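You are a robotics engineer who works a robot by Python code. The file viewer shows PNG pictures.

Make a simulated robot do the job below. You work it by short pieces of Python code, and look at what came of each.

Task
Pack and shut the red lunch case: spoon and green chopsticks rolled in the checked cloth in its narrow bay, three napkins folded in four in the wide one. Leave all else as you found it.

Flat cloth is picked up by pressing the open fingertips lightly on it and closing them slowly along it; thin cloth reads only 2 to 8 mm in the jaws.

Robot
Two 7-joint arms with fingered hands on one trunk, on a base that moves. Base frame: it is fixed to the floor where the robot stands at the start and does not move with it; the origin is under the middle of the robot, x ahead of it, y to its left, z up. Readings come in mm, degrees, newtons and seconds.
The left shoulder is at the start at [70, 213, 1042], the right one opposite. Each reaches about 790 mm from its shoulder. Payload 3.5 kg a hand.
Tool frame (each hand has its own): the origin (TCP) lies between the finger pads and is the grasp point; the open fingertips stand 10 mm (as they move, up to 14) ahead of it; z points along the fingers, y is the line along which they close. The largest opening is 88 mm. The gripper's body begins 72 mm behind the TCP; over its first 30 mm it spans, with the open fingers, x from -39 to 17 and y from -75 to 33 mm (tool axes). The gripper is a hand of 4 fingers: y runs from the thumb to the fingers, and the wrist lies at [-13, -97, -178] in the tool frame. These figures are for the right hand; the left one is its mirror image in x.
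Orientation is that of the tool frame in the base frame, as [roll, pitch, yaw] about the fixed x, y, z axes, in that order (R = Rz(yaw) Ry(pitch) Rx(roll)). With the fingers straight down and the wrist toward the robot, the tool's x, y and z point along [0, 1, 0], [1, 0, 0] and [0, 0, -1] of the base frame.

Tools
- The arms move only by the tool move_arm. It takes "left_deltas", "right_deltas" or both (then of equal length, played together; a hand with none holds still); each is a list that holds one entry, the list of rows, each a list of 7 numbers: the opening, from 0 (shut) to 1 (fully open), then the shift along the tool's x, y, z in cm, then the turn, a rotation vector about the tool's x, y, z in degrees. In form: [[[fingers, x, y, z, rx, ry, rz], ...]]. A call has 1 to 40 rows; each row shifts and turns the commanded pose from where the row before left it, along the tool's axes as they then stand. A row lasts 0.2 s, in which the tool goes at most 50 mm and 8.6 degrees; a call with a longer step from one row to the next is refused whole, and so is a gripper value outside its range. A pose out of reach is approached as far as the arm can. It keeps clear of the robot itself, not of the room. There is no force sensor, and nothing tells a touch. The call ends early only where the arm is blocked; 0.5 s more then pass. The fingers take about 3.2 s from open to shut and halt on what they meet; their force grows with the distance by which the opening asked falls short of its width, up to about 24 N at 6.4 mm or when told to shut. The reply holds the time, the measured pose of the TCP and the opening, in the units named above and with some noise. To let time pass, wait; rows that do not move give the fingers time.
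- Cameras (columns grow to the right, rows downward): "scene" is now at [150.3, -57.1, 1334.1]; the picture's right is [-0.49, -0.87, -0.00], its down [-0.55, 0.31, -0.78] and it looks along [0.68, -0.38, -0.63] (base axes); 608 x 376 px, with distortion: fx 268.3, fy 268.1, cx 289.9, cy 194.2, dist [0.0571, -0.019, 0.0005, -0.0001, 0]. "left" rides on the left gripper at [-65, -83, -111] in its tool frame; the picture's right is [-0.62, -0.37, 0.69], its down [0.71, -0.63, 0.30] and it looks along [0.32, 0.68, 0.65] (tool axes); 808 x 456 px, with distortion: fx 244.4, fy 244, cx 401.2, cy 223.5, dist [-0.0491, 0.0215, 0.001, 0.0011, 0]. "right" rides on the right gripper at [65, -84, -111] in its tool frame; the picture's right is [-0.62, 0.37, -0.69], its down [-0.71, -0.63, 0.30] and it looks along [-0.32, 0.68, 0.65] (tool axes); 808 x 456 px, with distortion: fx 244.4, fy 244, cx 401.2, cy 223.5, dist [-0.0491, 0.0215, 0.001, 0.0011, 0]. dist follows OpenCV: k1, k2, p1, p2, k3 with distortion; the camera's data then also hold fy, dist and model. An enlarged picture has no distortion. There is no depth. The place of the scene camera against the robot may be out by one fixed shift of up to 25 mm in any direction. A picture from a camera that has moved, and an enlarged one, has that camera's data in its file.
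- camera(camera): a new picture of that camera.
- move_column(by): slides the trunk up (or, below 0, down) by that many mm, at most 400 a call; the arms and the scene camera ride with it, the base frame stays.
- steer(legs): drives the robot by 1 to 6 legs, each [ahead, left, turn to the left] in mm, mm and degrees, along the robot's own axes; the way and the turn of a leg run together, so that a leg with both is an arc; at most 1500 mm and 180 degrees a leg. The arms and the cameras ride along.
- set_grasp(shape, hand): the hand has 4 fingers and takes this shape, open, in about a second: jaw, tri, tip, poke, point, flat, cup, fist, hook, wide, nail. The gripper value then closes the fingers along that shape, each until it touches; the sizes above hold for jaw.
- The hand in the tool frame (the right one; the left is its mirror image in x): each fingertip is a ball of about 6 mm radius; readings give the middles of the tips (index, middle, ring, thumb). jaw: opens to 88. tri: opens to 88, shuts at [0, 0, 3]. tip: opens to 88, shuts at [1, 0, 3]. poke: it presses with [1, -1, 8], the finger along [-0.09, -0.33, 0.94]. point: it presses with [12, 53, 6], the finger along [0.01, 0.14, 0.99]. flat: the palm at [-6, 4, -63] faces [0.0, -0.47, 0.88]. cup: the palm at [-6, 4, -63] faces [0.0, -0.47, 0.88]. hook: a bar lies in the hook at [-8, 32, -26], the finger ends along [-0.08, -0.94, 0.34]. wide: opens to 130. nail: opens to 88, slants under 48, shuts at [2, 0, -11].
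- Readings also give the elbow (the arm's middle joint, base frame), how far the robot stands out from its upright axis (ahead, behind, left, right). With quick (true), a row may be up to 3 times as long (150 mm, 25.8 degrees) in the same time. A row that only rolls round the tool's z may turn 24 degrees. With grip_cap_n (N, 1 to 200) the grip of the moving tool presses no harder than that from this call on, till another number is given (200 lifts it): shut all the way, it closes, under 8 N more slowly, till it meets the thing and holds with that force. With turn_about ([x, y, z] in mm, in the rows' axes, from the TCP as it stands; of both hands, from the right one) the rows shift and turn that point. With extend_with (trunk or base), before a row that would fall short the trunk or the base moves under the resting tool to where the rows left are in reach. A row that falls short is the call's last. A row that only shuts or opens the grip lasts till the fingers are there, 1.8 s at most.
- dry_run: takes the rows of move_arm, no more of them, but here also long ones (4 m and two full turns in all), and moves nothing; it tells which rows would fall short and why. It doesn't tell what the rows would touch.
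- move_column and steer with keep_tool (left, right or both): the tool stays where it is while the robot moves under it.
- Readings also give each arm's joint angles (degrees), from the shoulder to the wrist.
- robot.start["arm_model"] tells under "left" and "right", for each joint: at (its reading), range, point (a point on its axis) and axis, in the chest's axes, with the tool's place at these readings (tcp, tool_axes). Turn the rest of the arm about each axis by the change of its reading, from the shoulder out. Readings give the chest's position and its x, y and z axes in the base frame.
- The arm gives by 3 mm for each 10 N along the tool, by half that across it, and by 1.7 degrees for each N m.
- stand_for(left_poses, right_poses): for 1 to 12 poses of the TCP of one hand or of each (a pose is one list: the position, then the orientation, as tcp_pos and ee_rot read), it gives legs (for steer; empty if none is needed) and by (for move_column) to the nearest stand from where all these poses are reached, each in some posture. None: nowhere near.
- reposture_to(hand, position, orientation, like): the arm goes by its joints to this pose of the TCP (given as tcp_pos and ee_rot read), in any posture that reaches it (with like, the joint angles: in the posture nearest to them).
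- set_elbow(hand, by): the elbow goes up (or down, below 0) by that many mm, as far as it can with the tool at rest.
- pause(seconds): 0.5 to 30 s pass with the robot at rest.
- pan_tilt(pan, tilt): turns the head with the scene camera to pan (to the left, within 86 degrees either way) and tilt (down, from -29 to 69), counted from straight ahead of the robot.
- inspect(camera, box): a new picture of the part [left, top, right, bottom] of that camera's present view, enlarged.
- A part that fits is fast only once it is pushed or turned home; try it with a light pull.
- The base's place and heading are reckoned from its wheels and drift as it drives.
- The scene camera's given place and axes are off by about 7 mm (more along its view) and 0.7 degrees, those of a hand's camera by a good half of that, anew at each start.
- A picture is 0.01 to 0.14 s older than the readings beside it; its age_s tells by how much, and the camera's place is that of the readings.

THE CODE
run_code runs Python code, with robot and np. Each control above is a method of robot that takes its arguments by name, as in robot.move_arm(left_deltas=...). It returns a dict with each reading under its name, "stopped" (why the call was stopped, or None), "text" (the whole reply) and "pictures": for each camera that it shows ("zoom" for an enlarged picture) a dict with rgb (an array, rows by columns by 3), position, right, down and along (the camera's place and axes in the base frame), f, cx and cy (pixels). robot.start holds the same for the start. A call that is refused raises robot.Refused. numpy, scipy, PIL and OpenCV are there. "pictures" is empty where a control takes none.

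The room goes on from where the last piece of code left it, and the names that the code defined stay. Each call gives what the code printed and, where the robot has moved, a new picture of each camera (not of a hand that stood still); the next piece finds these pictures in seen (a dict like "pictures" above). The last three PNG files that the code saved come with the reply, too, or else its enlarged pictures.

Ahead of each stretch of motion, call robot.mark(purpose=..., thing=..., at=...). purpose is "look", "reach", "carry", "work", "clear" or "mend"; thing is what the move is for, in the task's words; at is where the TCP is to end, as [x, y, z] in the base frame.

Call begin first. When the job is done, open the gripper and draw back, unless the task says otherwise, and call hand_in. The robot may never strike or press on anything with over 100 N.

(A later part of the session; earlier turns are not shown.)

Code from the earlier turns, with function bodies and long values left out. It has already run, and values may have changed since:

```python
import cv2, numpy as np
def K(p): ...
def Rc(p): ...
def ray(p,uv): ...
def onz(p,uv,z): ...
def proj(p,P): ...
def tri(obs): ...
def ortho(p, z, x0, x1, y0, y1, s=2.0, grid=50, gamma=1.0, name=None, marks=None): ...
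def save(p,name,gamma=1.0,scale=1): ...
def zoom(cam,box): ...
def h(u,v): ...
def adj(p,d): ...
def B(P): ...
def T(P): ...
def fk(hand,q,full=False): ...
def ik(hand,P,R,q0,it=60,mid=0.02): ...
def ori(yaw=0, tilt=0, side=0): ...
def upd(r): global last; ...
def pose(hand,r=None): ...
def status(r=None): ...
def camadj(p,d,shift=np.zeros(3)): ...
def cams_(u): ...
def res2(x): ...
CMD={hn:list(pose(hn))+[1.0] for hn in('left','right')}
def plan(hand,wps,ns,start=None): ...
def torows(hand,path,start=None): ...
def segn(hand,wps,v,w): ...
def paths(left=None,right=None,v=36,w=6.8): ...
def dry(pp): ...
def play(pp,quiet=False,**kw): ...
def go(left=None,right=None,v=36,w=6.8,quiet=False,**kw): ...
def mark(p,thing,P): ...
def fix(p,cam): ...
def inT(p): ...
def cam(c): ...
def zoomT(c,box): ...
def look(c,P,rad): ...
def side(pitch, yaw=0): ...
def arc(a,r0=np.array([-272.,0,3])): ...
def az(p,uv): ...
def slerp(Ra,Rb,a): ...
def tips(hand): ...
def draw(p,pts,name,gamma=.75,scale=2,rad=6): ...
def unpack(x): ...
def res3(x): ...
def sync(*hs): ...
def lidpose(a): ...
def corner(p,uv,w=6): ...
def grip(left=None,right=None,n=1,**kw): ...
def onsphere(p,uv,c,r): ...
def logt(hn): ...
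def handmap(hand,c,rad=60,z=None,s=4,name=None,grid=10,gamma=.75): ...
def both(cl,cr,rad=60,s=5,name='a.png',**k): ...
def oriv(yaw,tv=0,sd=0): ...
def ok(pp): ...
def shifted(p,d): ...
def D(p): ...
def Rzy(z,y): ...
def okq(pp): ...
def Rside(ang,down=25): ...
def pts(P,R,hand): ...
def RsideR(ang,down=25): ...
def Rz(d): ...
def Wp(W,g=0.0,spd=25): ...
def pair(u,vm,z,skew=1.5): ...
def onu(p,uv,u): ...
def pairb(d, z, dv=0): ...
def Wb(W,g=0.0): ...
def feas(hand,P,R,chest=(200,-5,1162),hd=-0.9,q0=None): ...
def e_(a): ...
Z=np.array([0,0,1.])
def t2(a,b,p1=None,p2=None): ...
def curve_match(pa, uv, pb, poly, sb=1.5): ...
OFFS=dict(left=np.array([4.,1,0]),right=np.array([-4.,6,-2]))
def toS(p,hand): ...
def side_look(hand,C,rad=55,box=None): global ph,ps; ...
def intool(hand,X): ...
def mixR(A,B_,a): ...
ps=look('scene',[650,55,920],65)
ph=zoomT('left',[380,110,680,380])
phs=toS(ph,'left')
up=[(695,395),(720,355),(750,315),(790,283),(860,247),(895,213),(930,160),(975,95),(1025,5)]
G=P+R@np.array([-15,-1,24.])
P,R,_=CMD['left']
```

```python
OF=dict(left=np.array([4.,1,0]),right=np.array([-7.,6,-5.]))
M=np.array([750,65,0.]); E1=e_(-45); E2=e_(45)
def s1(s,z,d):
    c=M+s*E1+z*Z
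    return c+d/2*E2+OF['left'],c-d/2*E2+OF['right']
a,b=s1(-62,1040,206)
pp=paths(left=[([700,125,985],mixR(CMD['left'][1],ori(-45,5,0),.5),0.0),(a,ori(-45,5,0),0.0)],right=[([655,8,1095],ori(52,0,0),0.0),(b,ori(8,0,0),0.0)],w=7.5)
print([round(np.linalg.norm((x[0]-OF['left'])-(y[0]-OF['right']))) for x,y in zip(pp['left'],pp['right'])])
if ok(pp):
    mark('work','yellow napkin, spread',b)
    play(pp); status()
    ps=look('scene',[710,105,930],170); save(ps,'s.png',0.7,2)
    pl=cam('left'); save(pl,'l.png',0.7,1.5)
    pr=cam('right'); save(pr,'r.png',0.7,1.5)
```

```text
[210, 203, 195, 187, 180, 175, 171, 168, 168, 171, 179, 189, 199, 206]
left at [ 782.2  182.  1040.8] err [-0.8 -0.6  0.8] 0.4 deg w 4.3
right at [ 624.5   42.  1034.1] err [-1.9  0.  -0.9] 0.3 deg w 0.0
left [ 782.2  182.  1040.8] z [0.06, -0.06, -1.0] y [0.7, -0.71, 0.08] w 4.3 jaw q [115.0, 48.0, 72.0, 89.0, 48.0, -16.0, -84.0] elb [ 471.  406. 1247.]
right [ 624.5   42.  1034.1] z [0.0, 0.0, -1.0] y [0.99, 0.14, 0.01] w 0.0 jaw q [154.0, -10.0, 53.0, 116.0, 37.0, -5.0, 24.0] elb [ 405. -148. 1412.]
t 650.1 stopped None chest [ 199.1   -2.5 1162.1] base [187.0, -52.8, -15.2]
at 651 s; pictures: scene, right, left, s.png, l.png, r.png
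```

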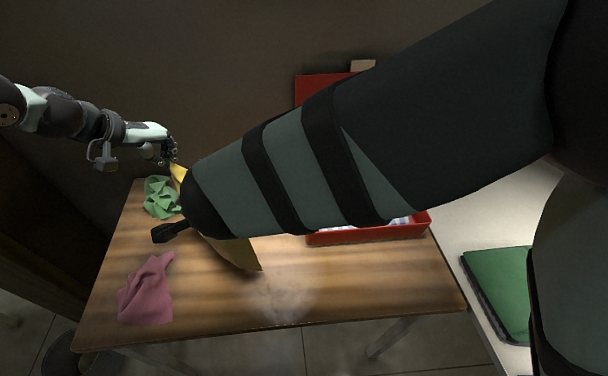

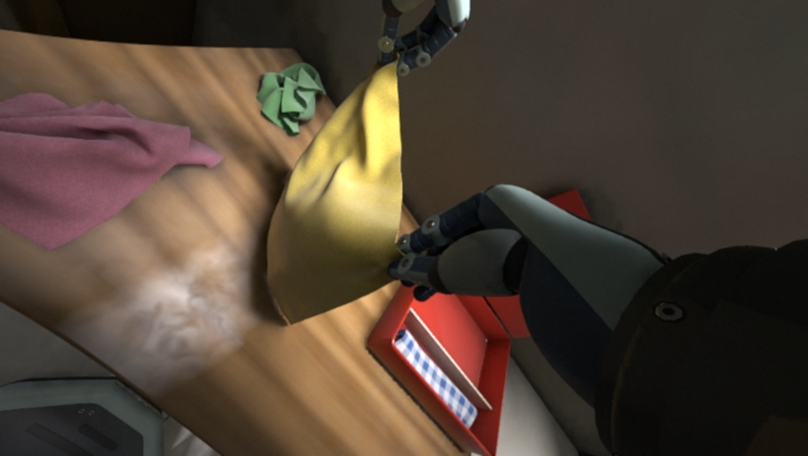

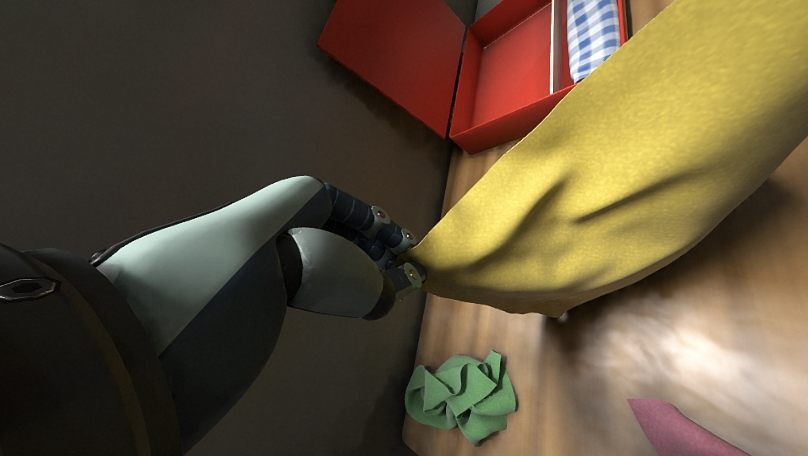

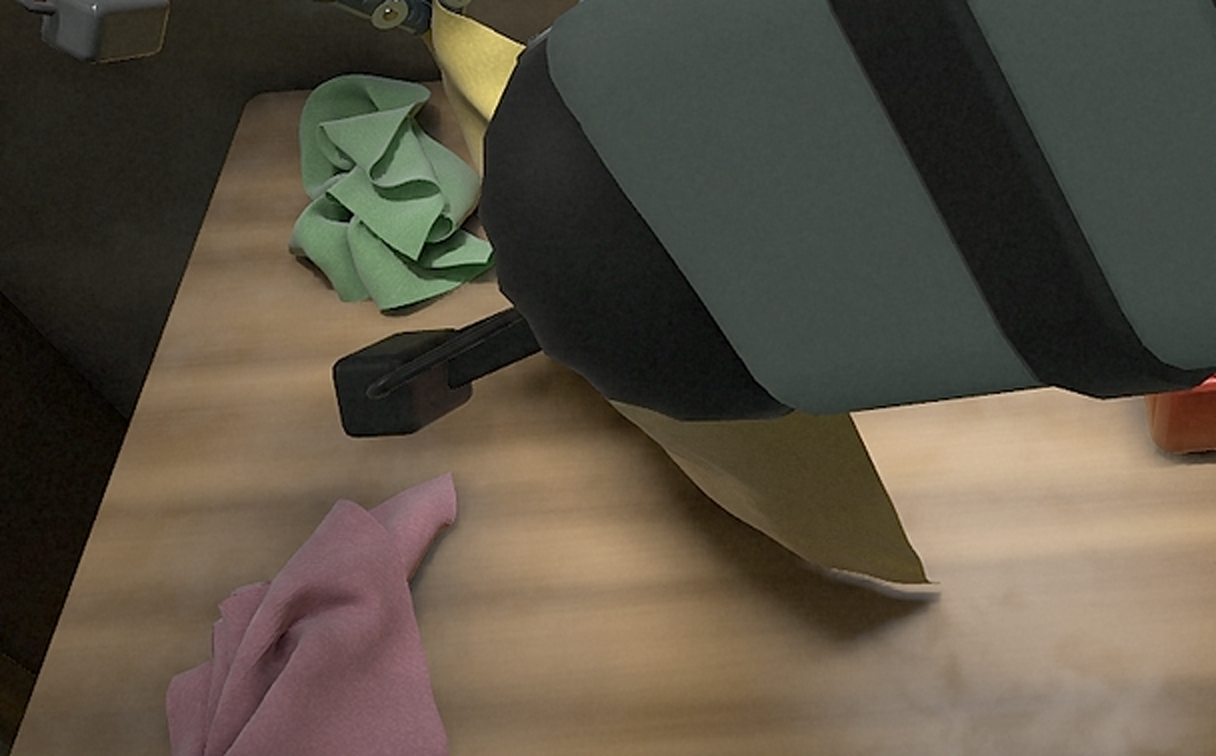

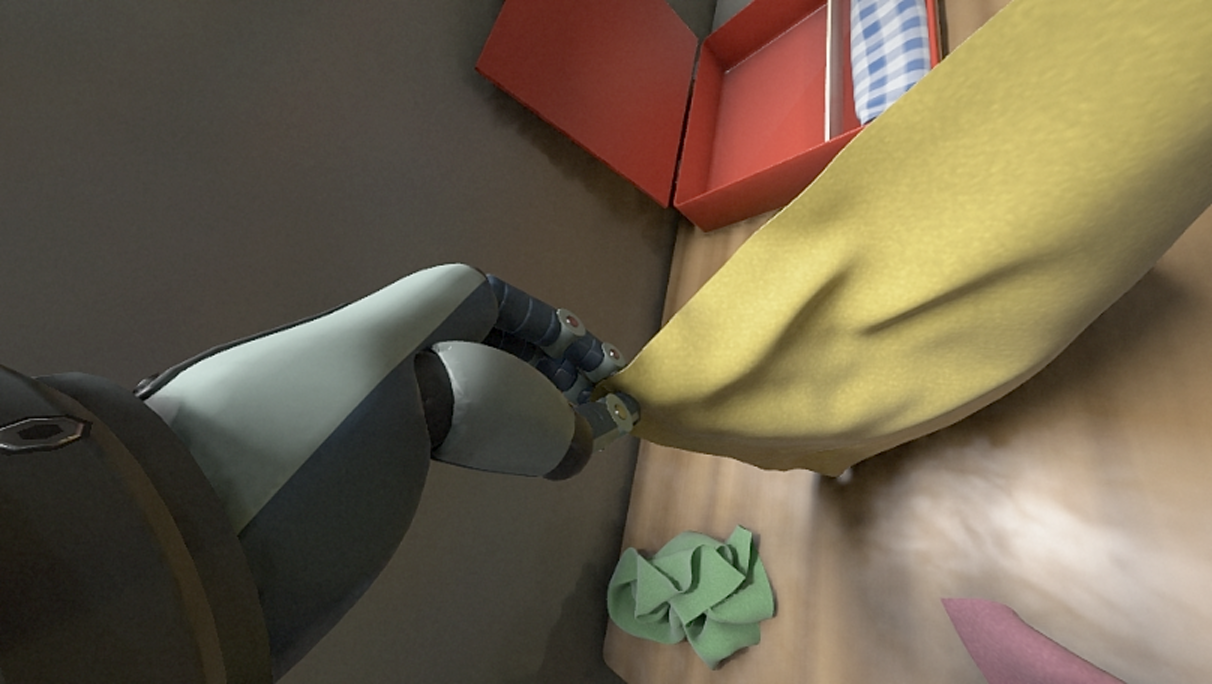

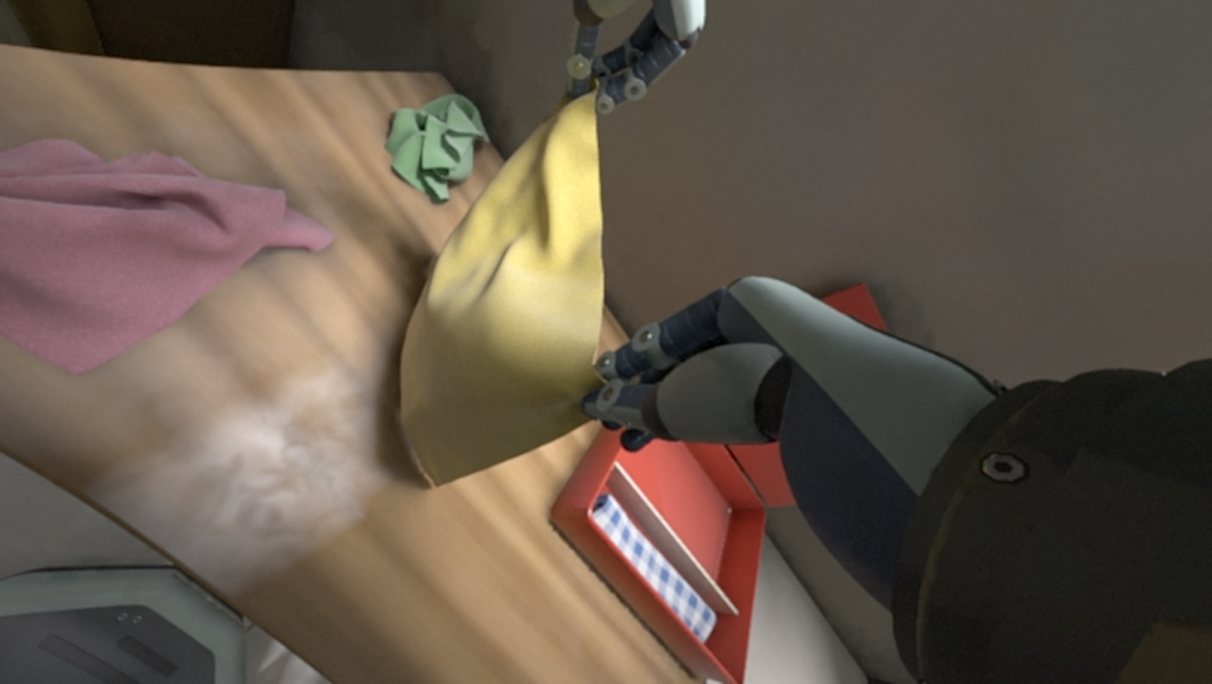

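```python
def toS(p,hand,O=None):
    q=dict(p); q['position']=np.array(p['position'])-(O or OFFS)[hand]; return q
ps=look('scene',[640,30,800],60); save(ps,'s.png',0.6,2)
pr=zoomT('right',[220,150,420,340]); save(pr,'r.png',0.6,1.5)
pl=zoomT('left',[480,220,700,345]); save(pl,'l.png',0.6,1.5)
```

```text
at 651 s; pictures: s.png, r.png, l.png
```

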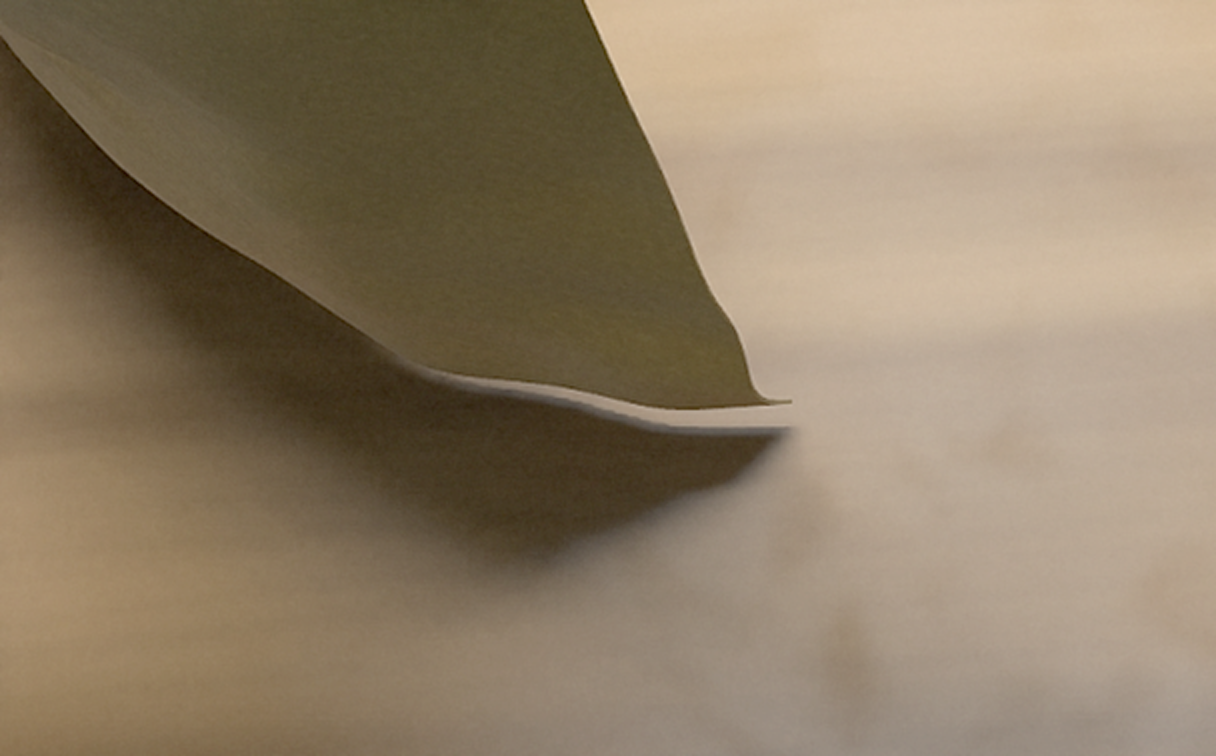

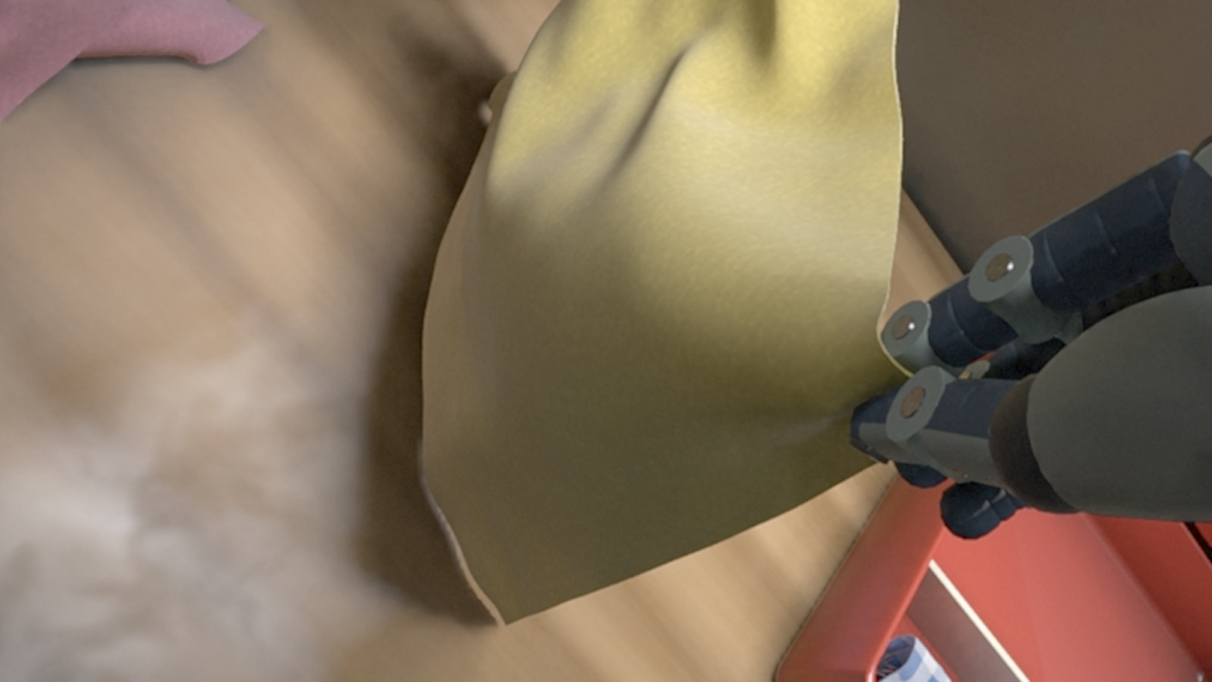

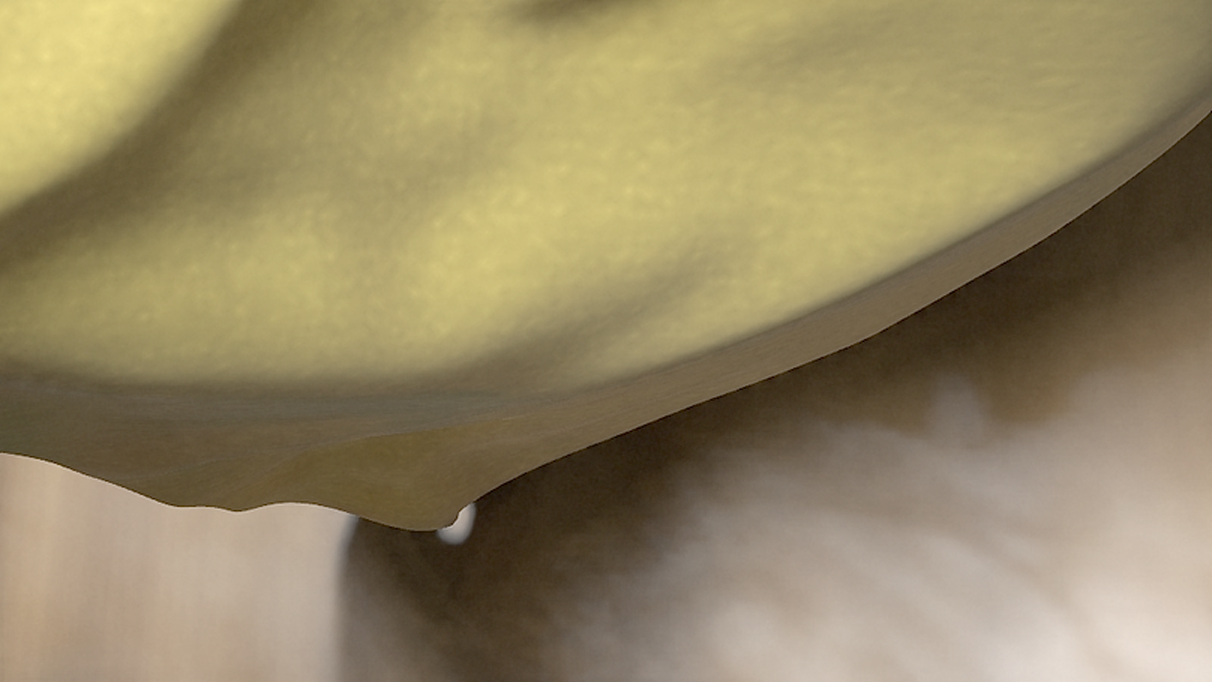

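```python
prs=toS(pr,'right',OF); pls=toS(pl,'left',OF)
print('right low corner',t2((790,402),(506,625),ps,prs))
print('left low',tri([(pls,np.array((455,522))/1.5),(prs,np.array((490,100))/1.5)]),onz(pls,np.array((455,522))/1.5,787))
for uv in [(650,420),(860,340),(1050,230),(1205,115)]: print(onz(pls,np.array(uv)/1.5,785))
for uv in [(120,163),(430,370),(660,407)]: print(onz(ps,h(*uv),785))
pl=cam('left'); pr=cam('right'); prs=toS(pr,'right',OF); pls=toS(pl,'left',OF)
top=[(597,95),(599,160),(603,240),(604,300),(600,345)]
E=[curve_match(pls,np.array(uv)/1.5,prs,top) for uv in [(625,368),(700,290),(790,205),(870,125),(940,62),(1005,3)]]
for x in E: print(x)
print(pose('left')[0]-OF['left'],pose('right')[0]-OF['right'])
```

```text
right low corner (array([624.6,   0.8, 812.7]), [0.4, 0.4])
left low (array([781.2, 174.8, 772.7]), [2.7, 2.7]) [775.5 177.8 787. ]
[740.7 150.5 785. ]
[707.6 130.6 785. ]
[680.8 107.7 785. ]
[660.4  86.  785. ]
[692.  117.1 785. ]
[648.2  62.7 785. ]
[637.8  24.2 785. ]
(array([ 779.6,  166.1, 1043.1]), np.float64(2.6))
(array([ 738.1,  146.7, 1057.6]), np.float64(0.1))
(array([ 703.7,  142.8, 1077. ]), np.float64(0.1))
(array([708.4,  35.3, 988.3]), np.float64(0.0))
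(array([ 678.7,  132.1, 1085. ]), np.float64(0.1))
(array([ 672.5,  132.1, 1088.9]), np.float64(0.2))
[ 778.2  181.  1040.8] [ 631.5   36.  1039.1]
at 651 s; pictures: none, as the robot has not moved
```

```python
def S1(W,g=0.0):
    # rows: s, z, distance, left orientation, right orientation, speed
    return dict(left=[(s1(*w[:3])[0],w[3],g,w[5]) for w in W],right=[(s1(*w[:3])[1],w[4],g,w[5]) for w in W])
W=[(-58,1022,215,ori(-45,5,0),ori(8,0,0),12),(-25,995,216,ori(-45,6,0),ori(6,2,0),16),(88,885,216,ori(-45,14,0),ori(0,8,0),22)]
pp=paths(**S1(W))
if ok(pp):
    mark('work','yellow napkin, first fold',s1(88,885,216)[1])
    play(pp); status()
    ps=cam('scene'); pz=look('scene',[740,80,790],170); save(pz,'s.png',0.7,2)
    pl=cam('left'); save(pl,'l.png',0.7,1.5)
    pr=cam('right'); save(pr,'r.png',0.7,1.5)
```

```text
left at [891.5  79.8 885.2] err [-1.1 -0.4  0.2] 0.4 deg w 4.3
right at [728.4 -66.8 879.5] err [-0.5  0.8 -0.5] 0.2 deg w 0.0
left [891.5  79.8 885.2] z [0.17, -0.16, -0.97] y [0.69, -0.69, 0.24] w 4.3 jaw q [88.0, 24.0, 72.0, 55.0, 21.0, -14.0, -90.0] elb [ 551.  296. 1141.]
right [728.4 -66.8 879.5] z [0.14, 0.0, -0.99] y [0.99, -0.0, 0.14] w 0.0 jaw q [125.0, -10.0, 26.0, 109.0, 30.0, 26.0, 19.0] elb [ 514. -157. 1306.]
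t 655.1 stopped None chest [ 199.8   -3.6 1161.5] base [187.0, -52.8, -15.2]
at 659 s; pictures: scene, right, left, s.png, l.png, r.png
```

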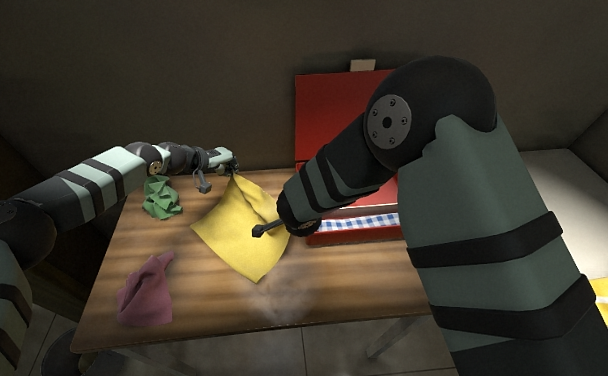

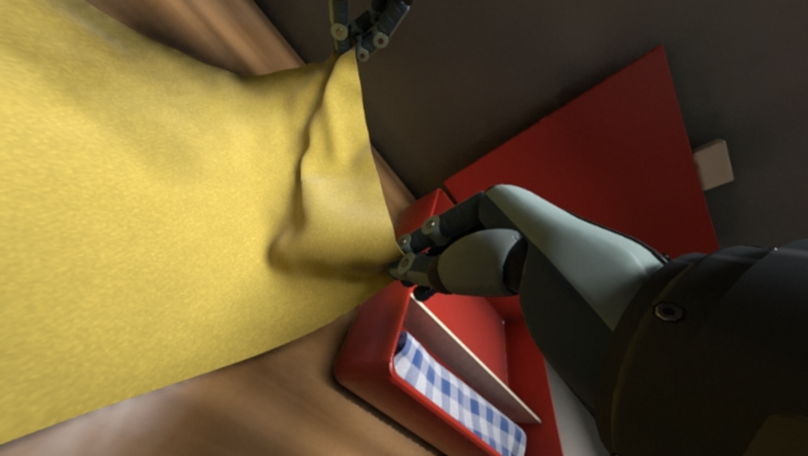

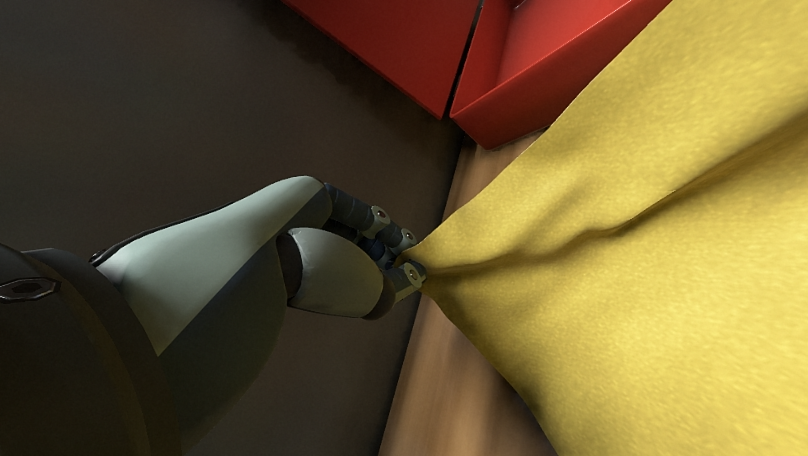

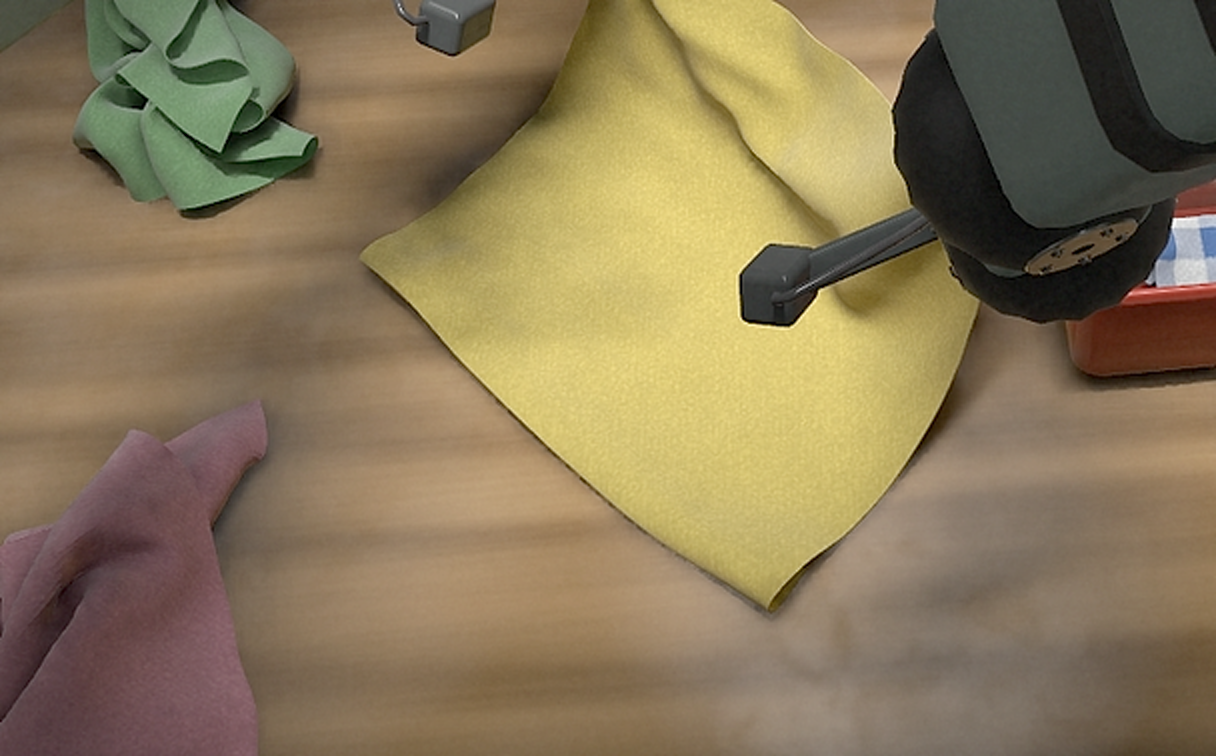

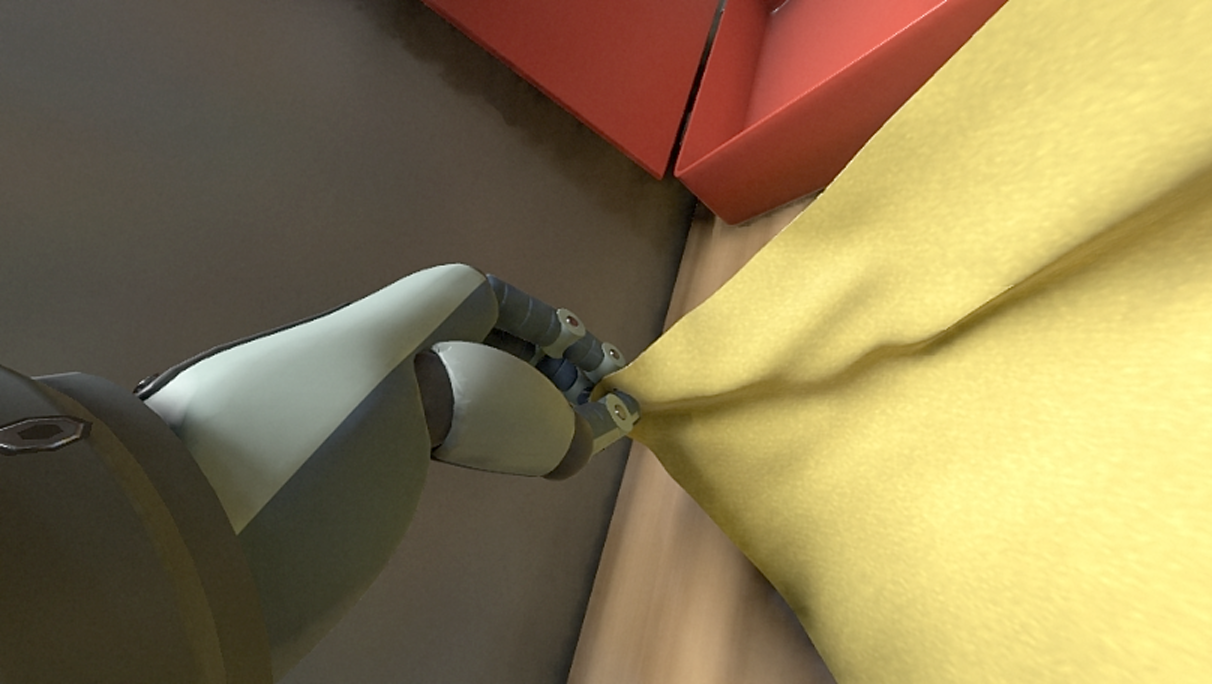

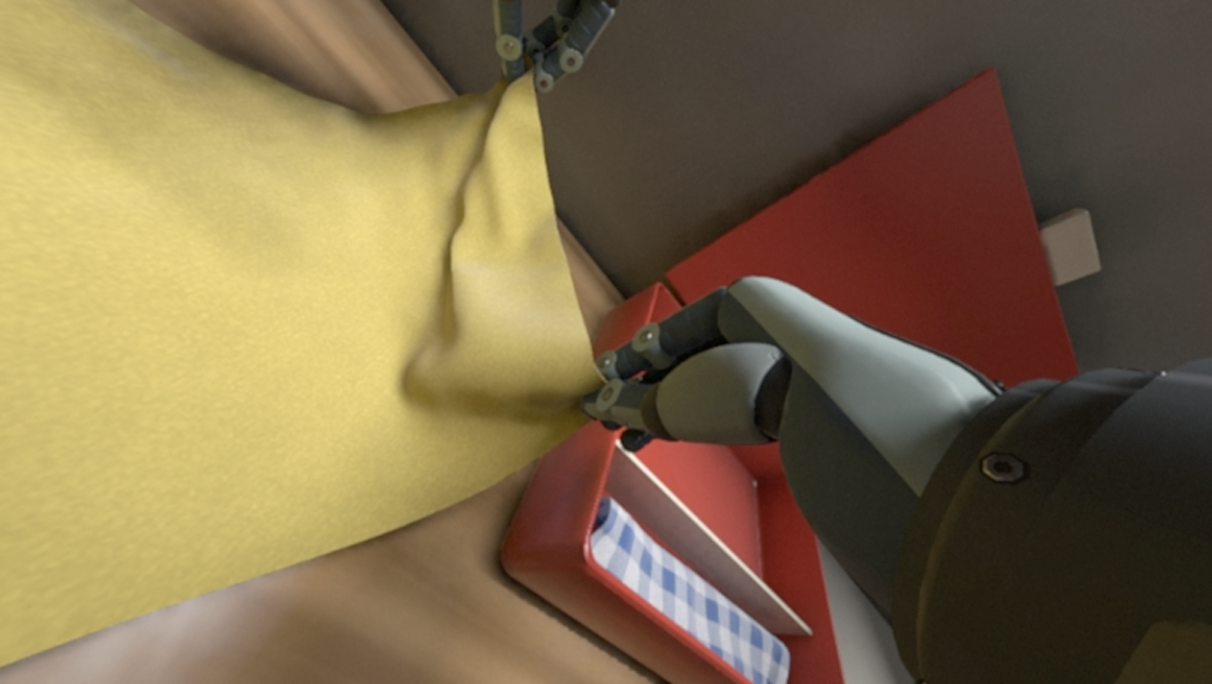

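```python
im=ortho(pz,784,580,900,-100,240,s=3,grid=20,gamma=.8,name='o.png')
p1=look('scene',[625,35,785],35); save(p1,'s.png',0.7,1.5)
p2=look('scene',[785,185,785],35); save(p2,'s2.png',0.7,1.5)
for uv in [(360,258),(420,315),(520,425),(640,530),(772,610),(830,548),(900,470),(960,365)]:
    X=onz(pz,h(*uv),784); print(uv,X,round((X-M)@E1,1),round((X-M)@E2,1))
```

```text
(360, 258) [789.8 208.8 784. ] -73.6 129.8
(420, 315) [756.2 177.8 784. ] -75.4 84.1
(520, 425) [696.6 128.9 784. ] -82.9 7.4
(640, 530) [643.6  76.1 784. ] -83.1 -67.4
(772, 610) [604.5  22.6 784. ] -72.9 -132.8
(830, 548) [628.   -1.6 784. ] -39.2 -133.4
(900, 470) [659.4 -32.6 784. ] 5.0 -133.1
(960, 365) [706.5 -62.5 784. ] 59.5 -120.9
at 663 s; pictures: o.png, s.png, s2.png
```

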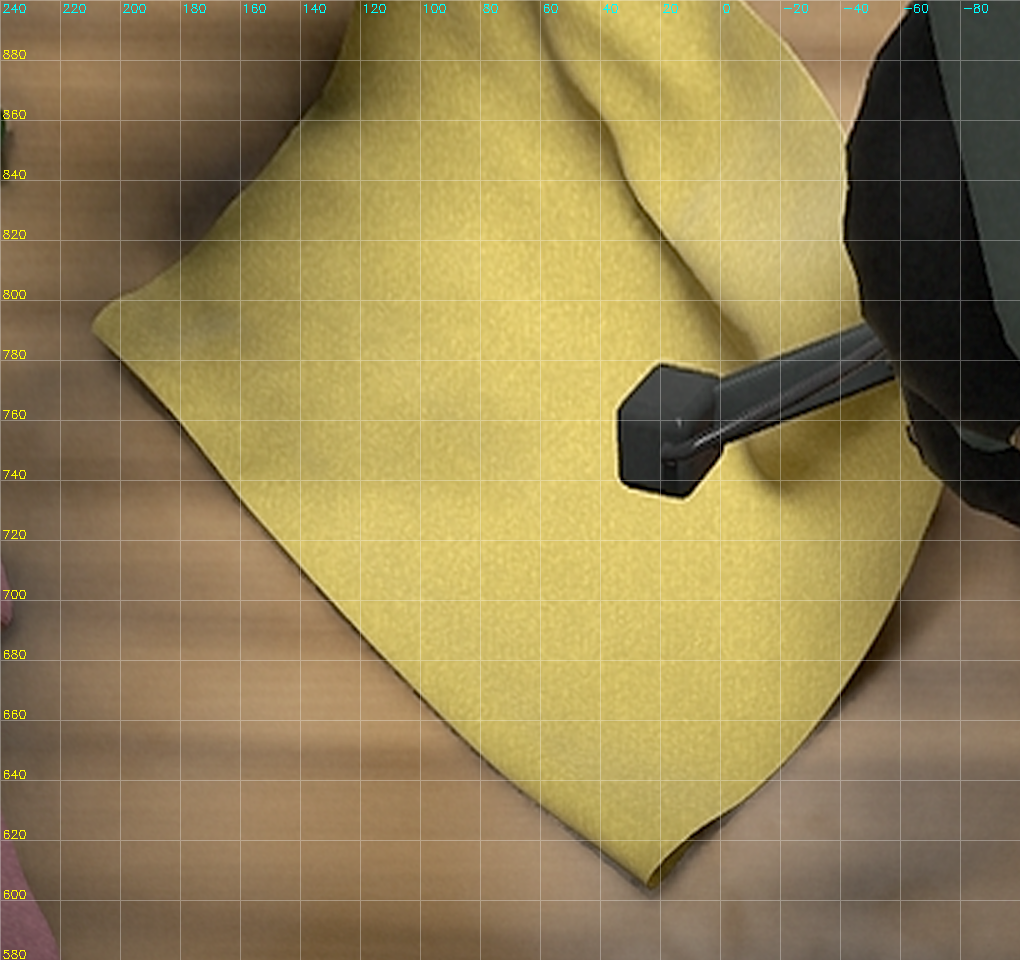

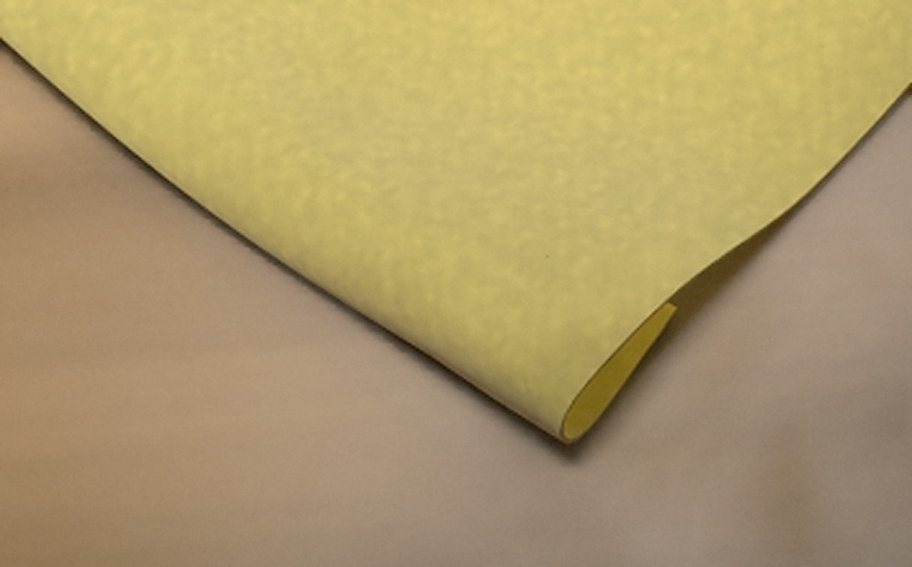

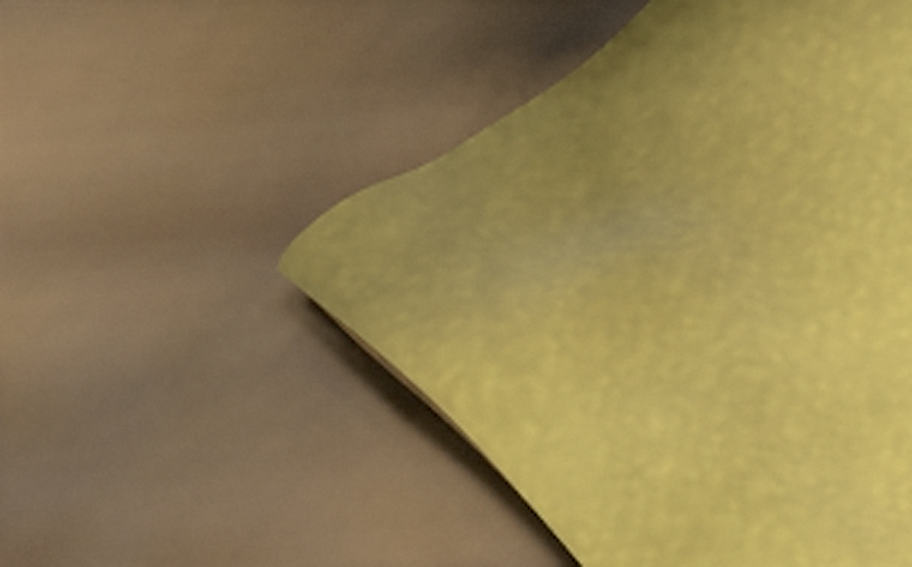

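```python
W=[(-25,1000,230,ori(-45,6,0),ori(8,2,0),30),(-105,1068,238,ori(-45,0,0),ori(14,-3,0),22)]
pp=paths(**S1(W))
if ok(pp):
    mark('mend','yellow napkin, tucked corners',s1(-105,1068,238)[1])
    play(pp); status()
    pz=look('scene',[680,130,830],150); save(pz,'s.png',0.7,2)
    pl=cam('left'); save(pl,'l.png',0.7,1.5)
    pr=cam('right'); save(pr,'r.png',0.7,1.5)
```

```text
left at [ 763.2  223.7 1068.8] err [-0.7 -0.7  0.8] 0.3 deg w 4.3
right at [ 582.4   61.6 1061.9] err [-2.2  0.5 -1.1] 0.3 deg w 0.0
left [ 763.2  223.7 1068.8] z [-0.0, 0.0, -1.0] y [0.71, -0.71, -0.01] w 4.3 jaw q [122.0, 50.0, 70.0, 86.0, 58.0, -23.0, -88.0] elb [ 457.  411. 1266.]
right [ 582.4   61.6 1061.9] z [-0.05, -0.01, -1.0] y [0.97, 0.24, -0.05] w 0.0 jaw q [157.0, -6.0, 61.0, 118.0, 39.0, -12.0, 21.0] elb [ 390. -165. 1425.]
t 669.6 stopped None chest [ 198.5   -2.5 1162.4] base [187.0, -52.8, -15.2]
at 672 s; pictures: scene, right, left, s.png, l.png, r.png
```

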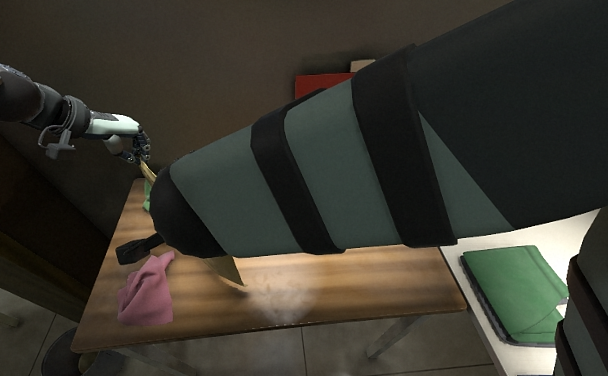

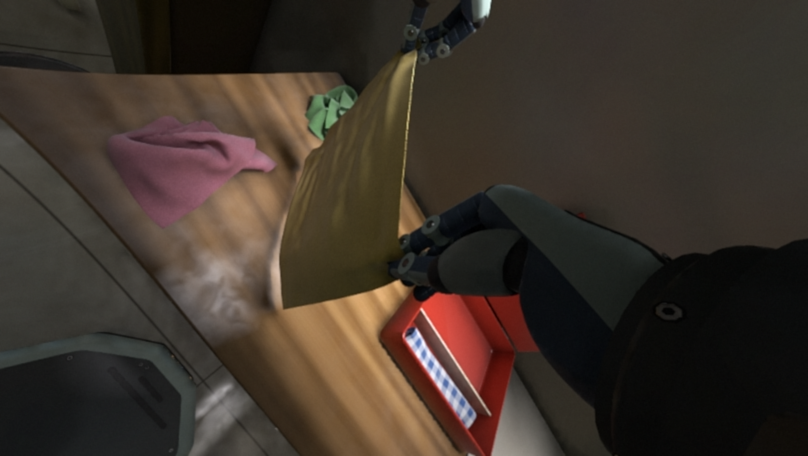

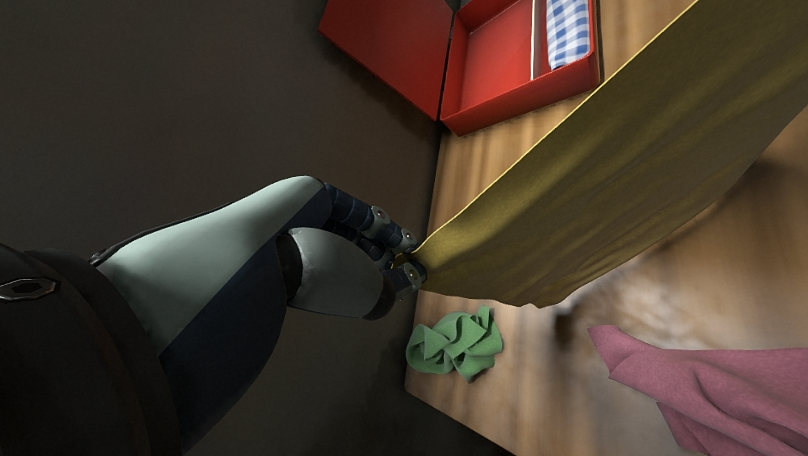

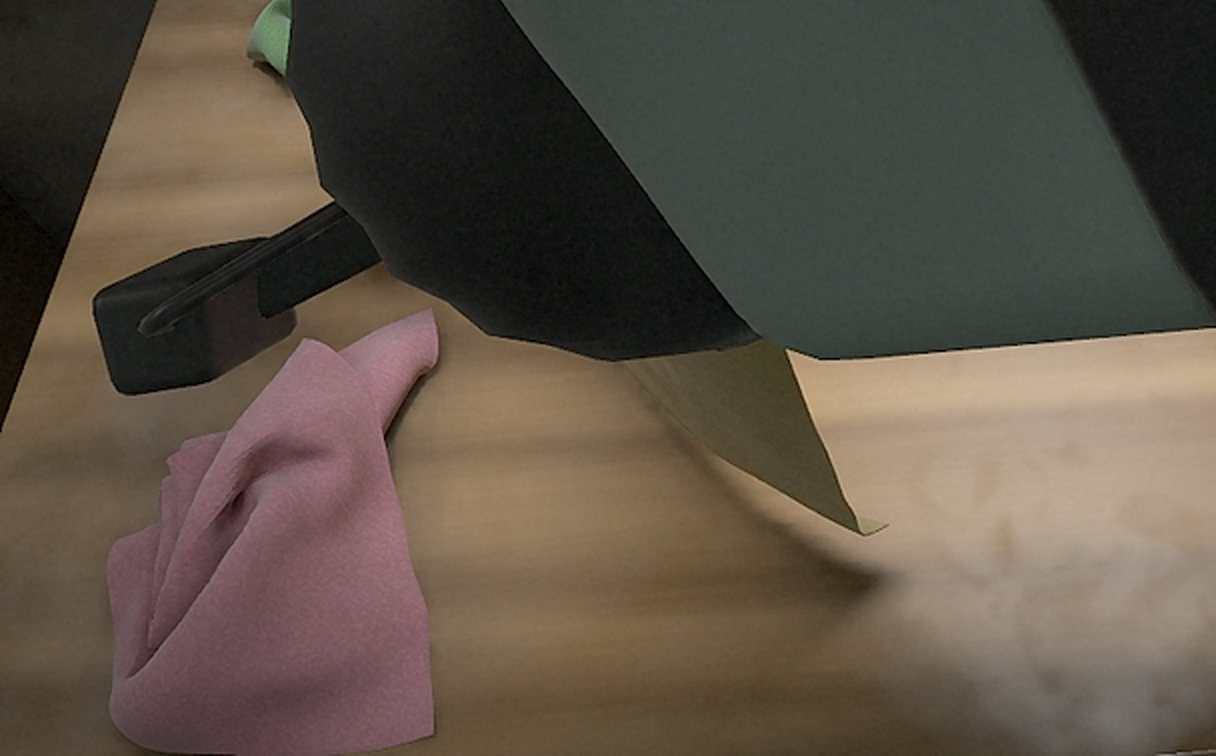

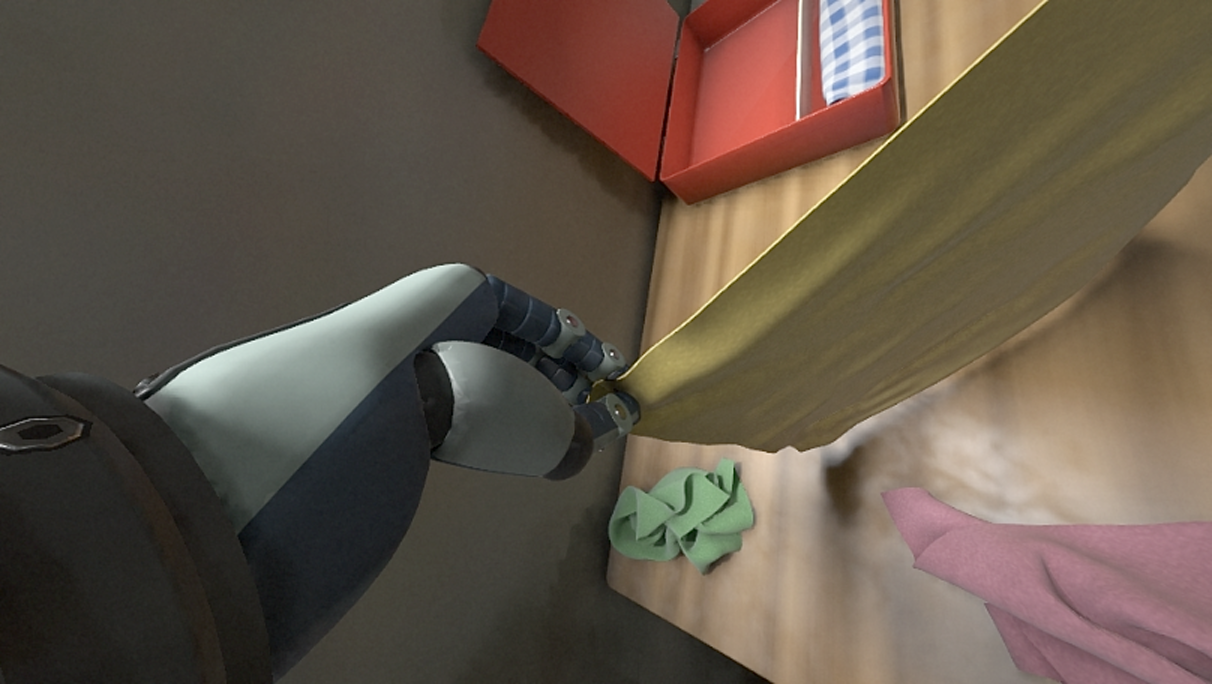

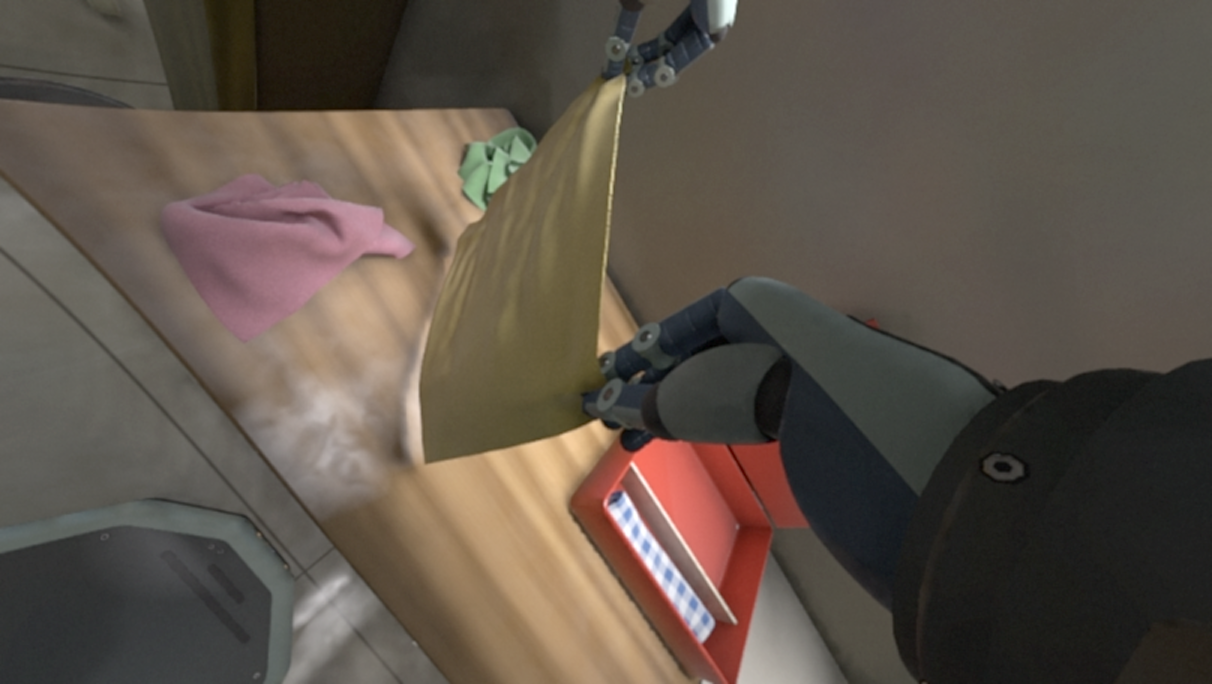

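```python
M=np.array([718,90,0.])
W=[(60,1072,238,ori(-45,3,0),ori(8,0,0),24),(98,1062,238,ori(-45,5,0),ori(5,0,0),11),(84,1034,238,ori(-45,5,0),ori(5,0,0),12),(22,1013,238,ori(-45,3,0),ori(8,0,0),16),(-75,900,238,ori(-45,0,0),ori(12,-3,0),22)]
W2=[(-30,880,238,ori(-45,-3,0),ori(5,-6,0),18),(20,848,238,ori(-45,-6,0),ori(-8,-10,0),18),(52,800,238,ori(-45,-8,0),ori(-20,-15,0),14)]
print(ok(paths(**S1(W+W2))))
pp=paths(**S1(W))
if ok(pp):
    mark('work','yellow napkin, first fold',s1(-75,900,238)[1])
    play(pp); status()
    pz=look('scene',[740,80,790],170); save(pz,'s.png',0.7,2)
    pl=cam('left'); save(pl,'l.png',0.7,1.5)
    pr=cam('right'); save(pr,'r.png',0.7,1.5)
```

```text
True
left at [751.9 227.6 900.5] err [-1.2 -0.6  0.5] 0.2 deg w 4.3
right at [572.   65.6 893.7] err [-1.8  0.7 -1.3] 0.2 deg w 0.0
left [751.9 227.6 900.5] z [-0.0, 0.0, -1.0] y [0.71, -0.71, -0.0] w 4.3 jaw q [101.0, 55.0, 67.0, 93.0, 39.0, -8.0, -92.0] elb [ 461.  431. 1188.]
right [572.   65.6 893.7] z [-0.05, -0.01, -1.0] y [0.98, 0.21, -0.05] w 0.0 jaw q [125.0, -17.0, 58.0, 117.0, 55.0, 18.0, 28.0] elb [ 498. -111. 1307.]
t 677.4 stopped None chest [ 199.    -2.3 1162.1] base [187.0, -52.8, -15.2]
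at 678 s; pictures: scene, right, left, s.png, l.png, r.png
```

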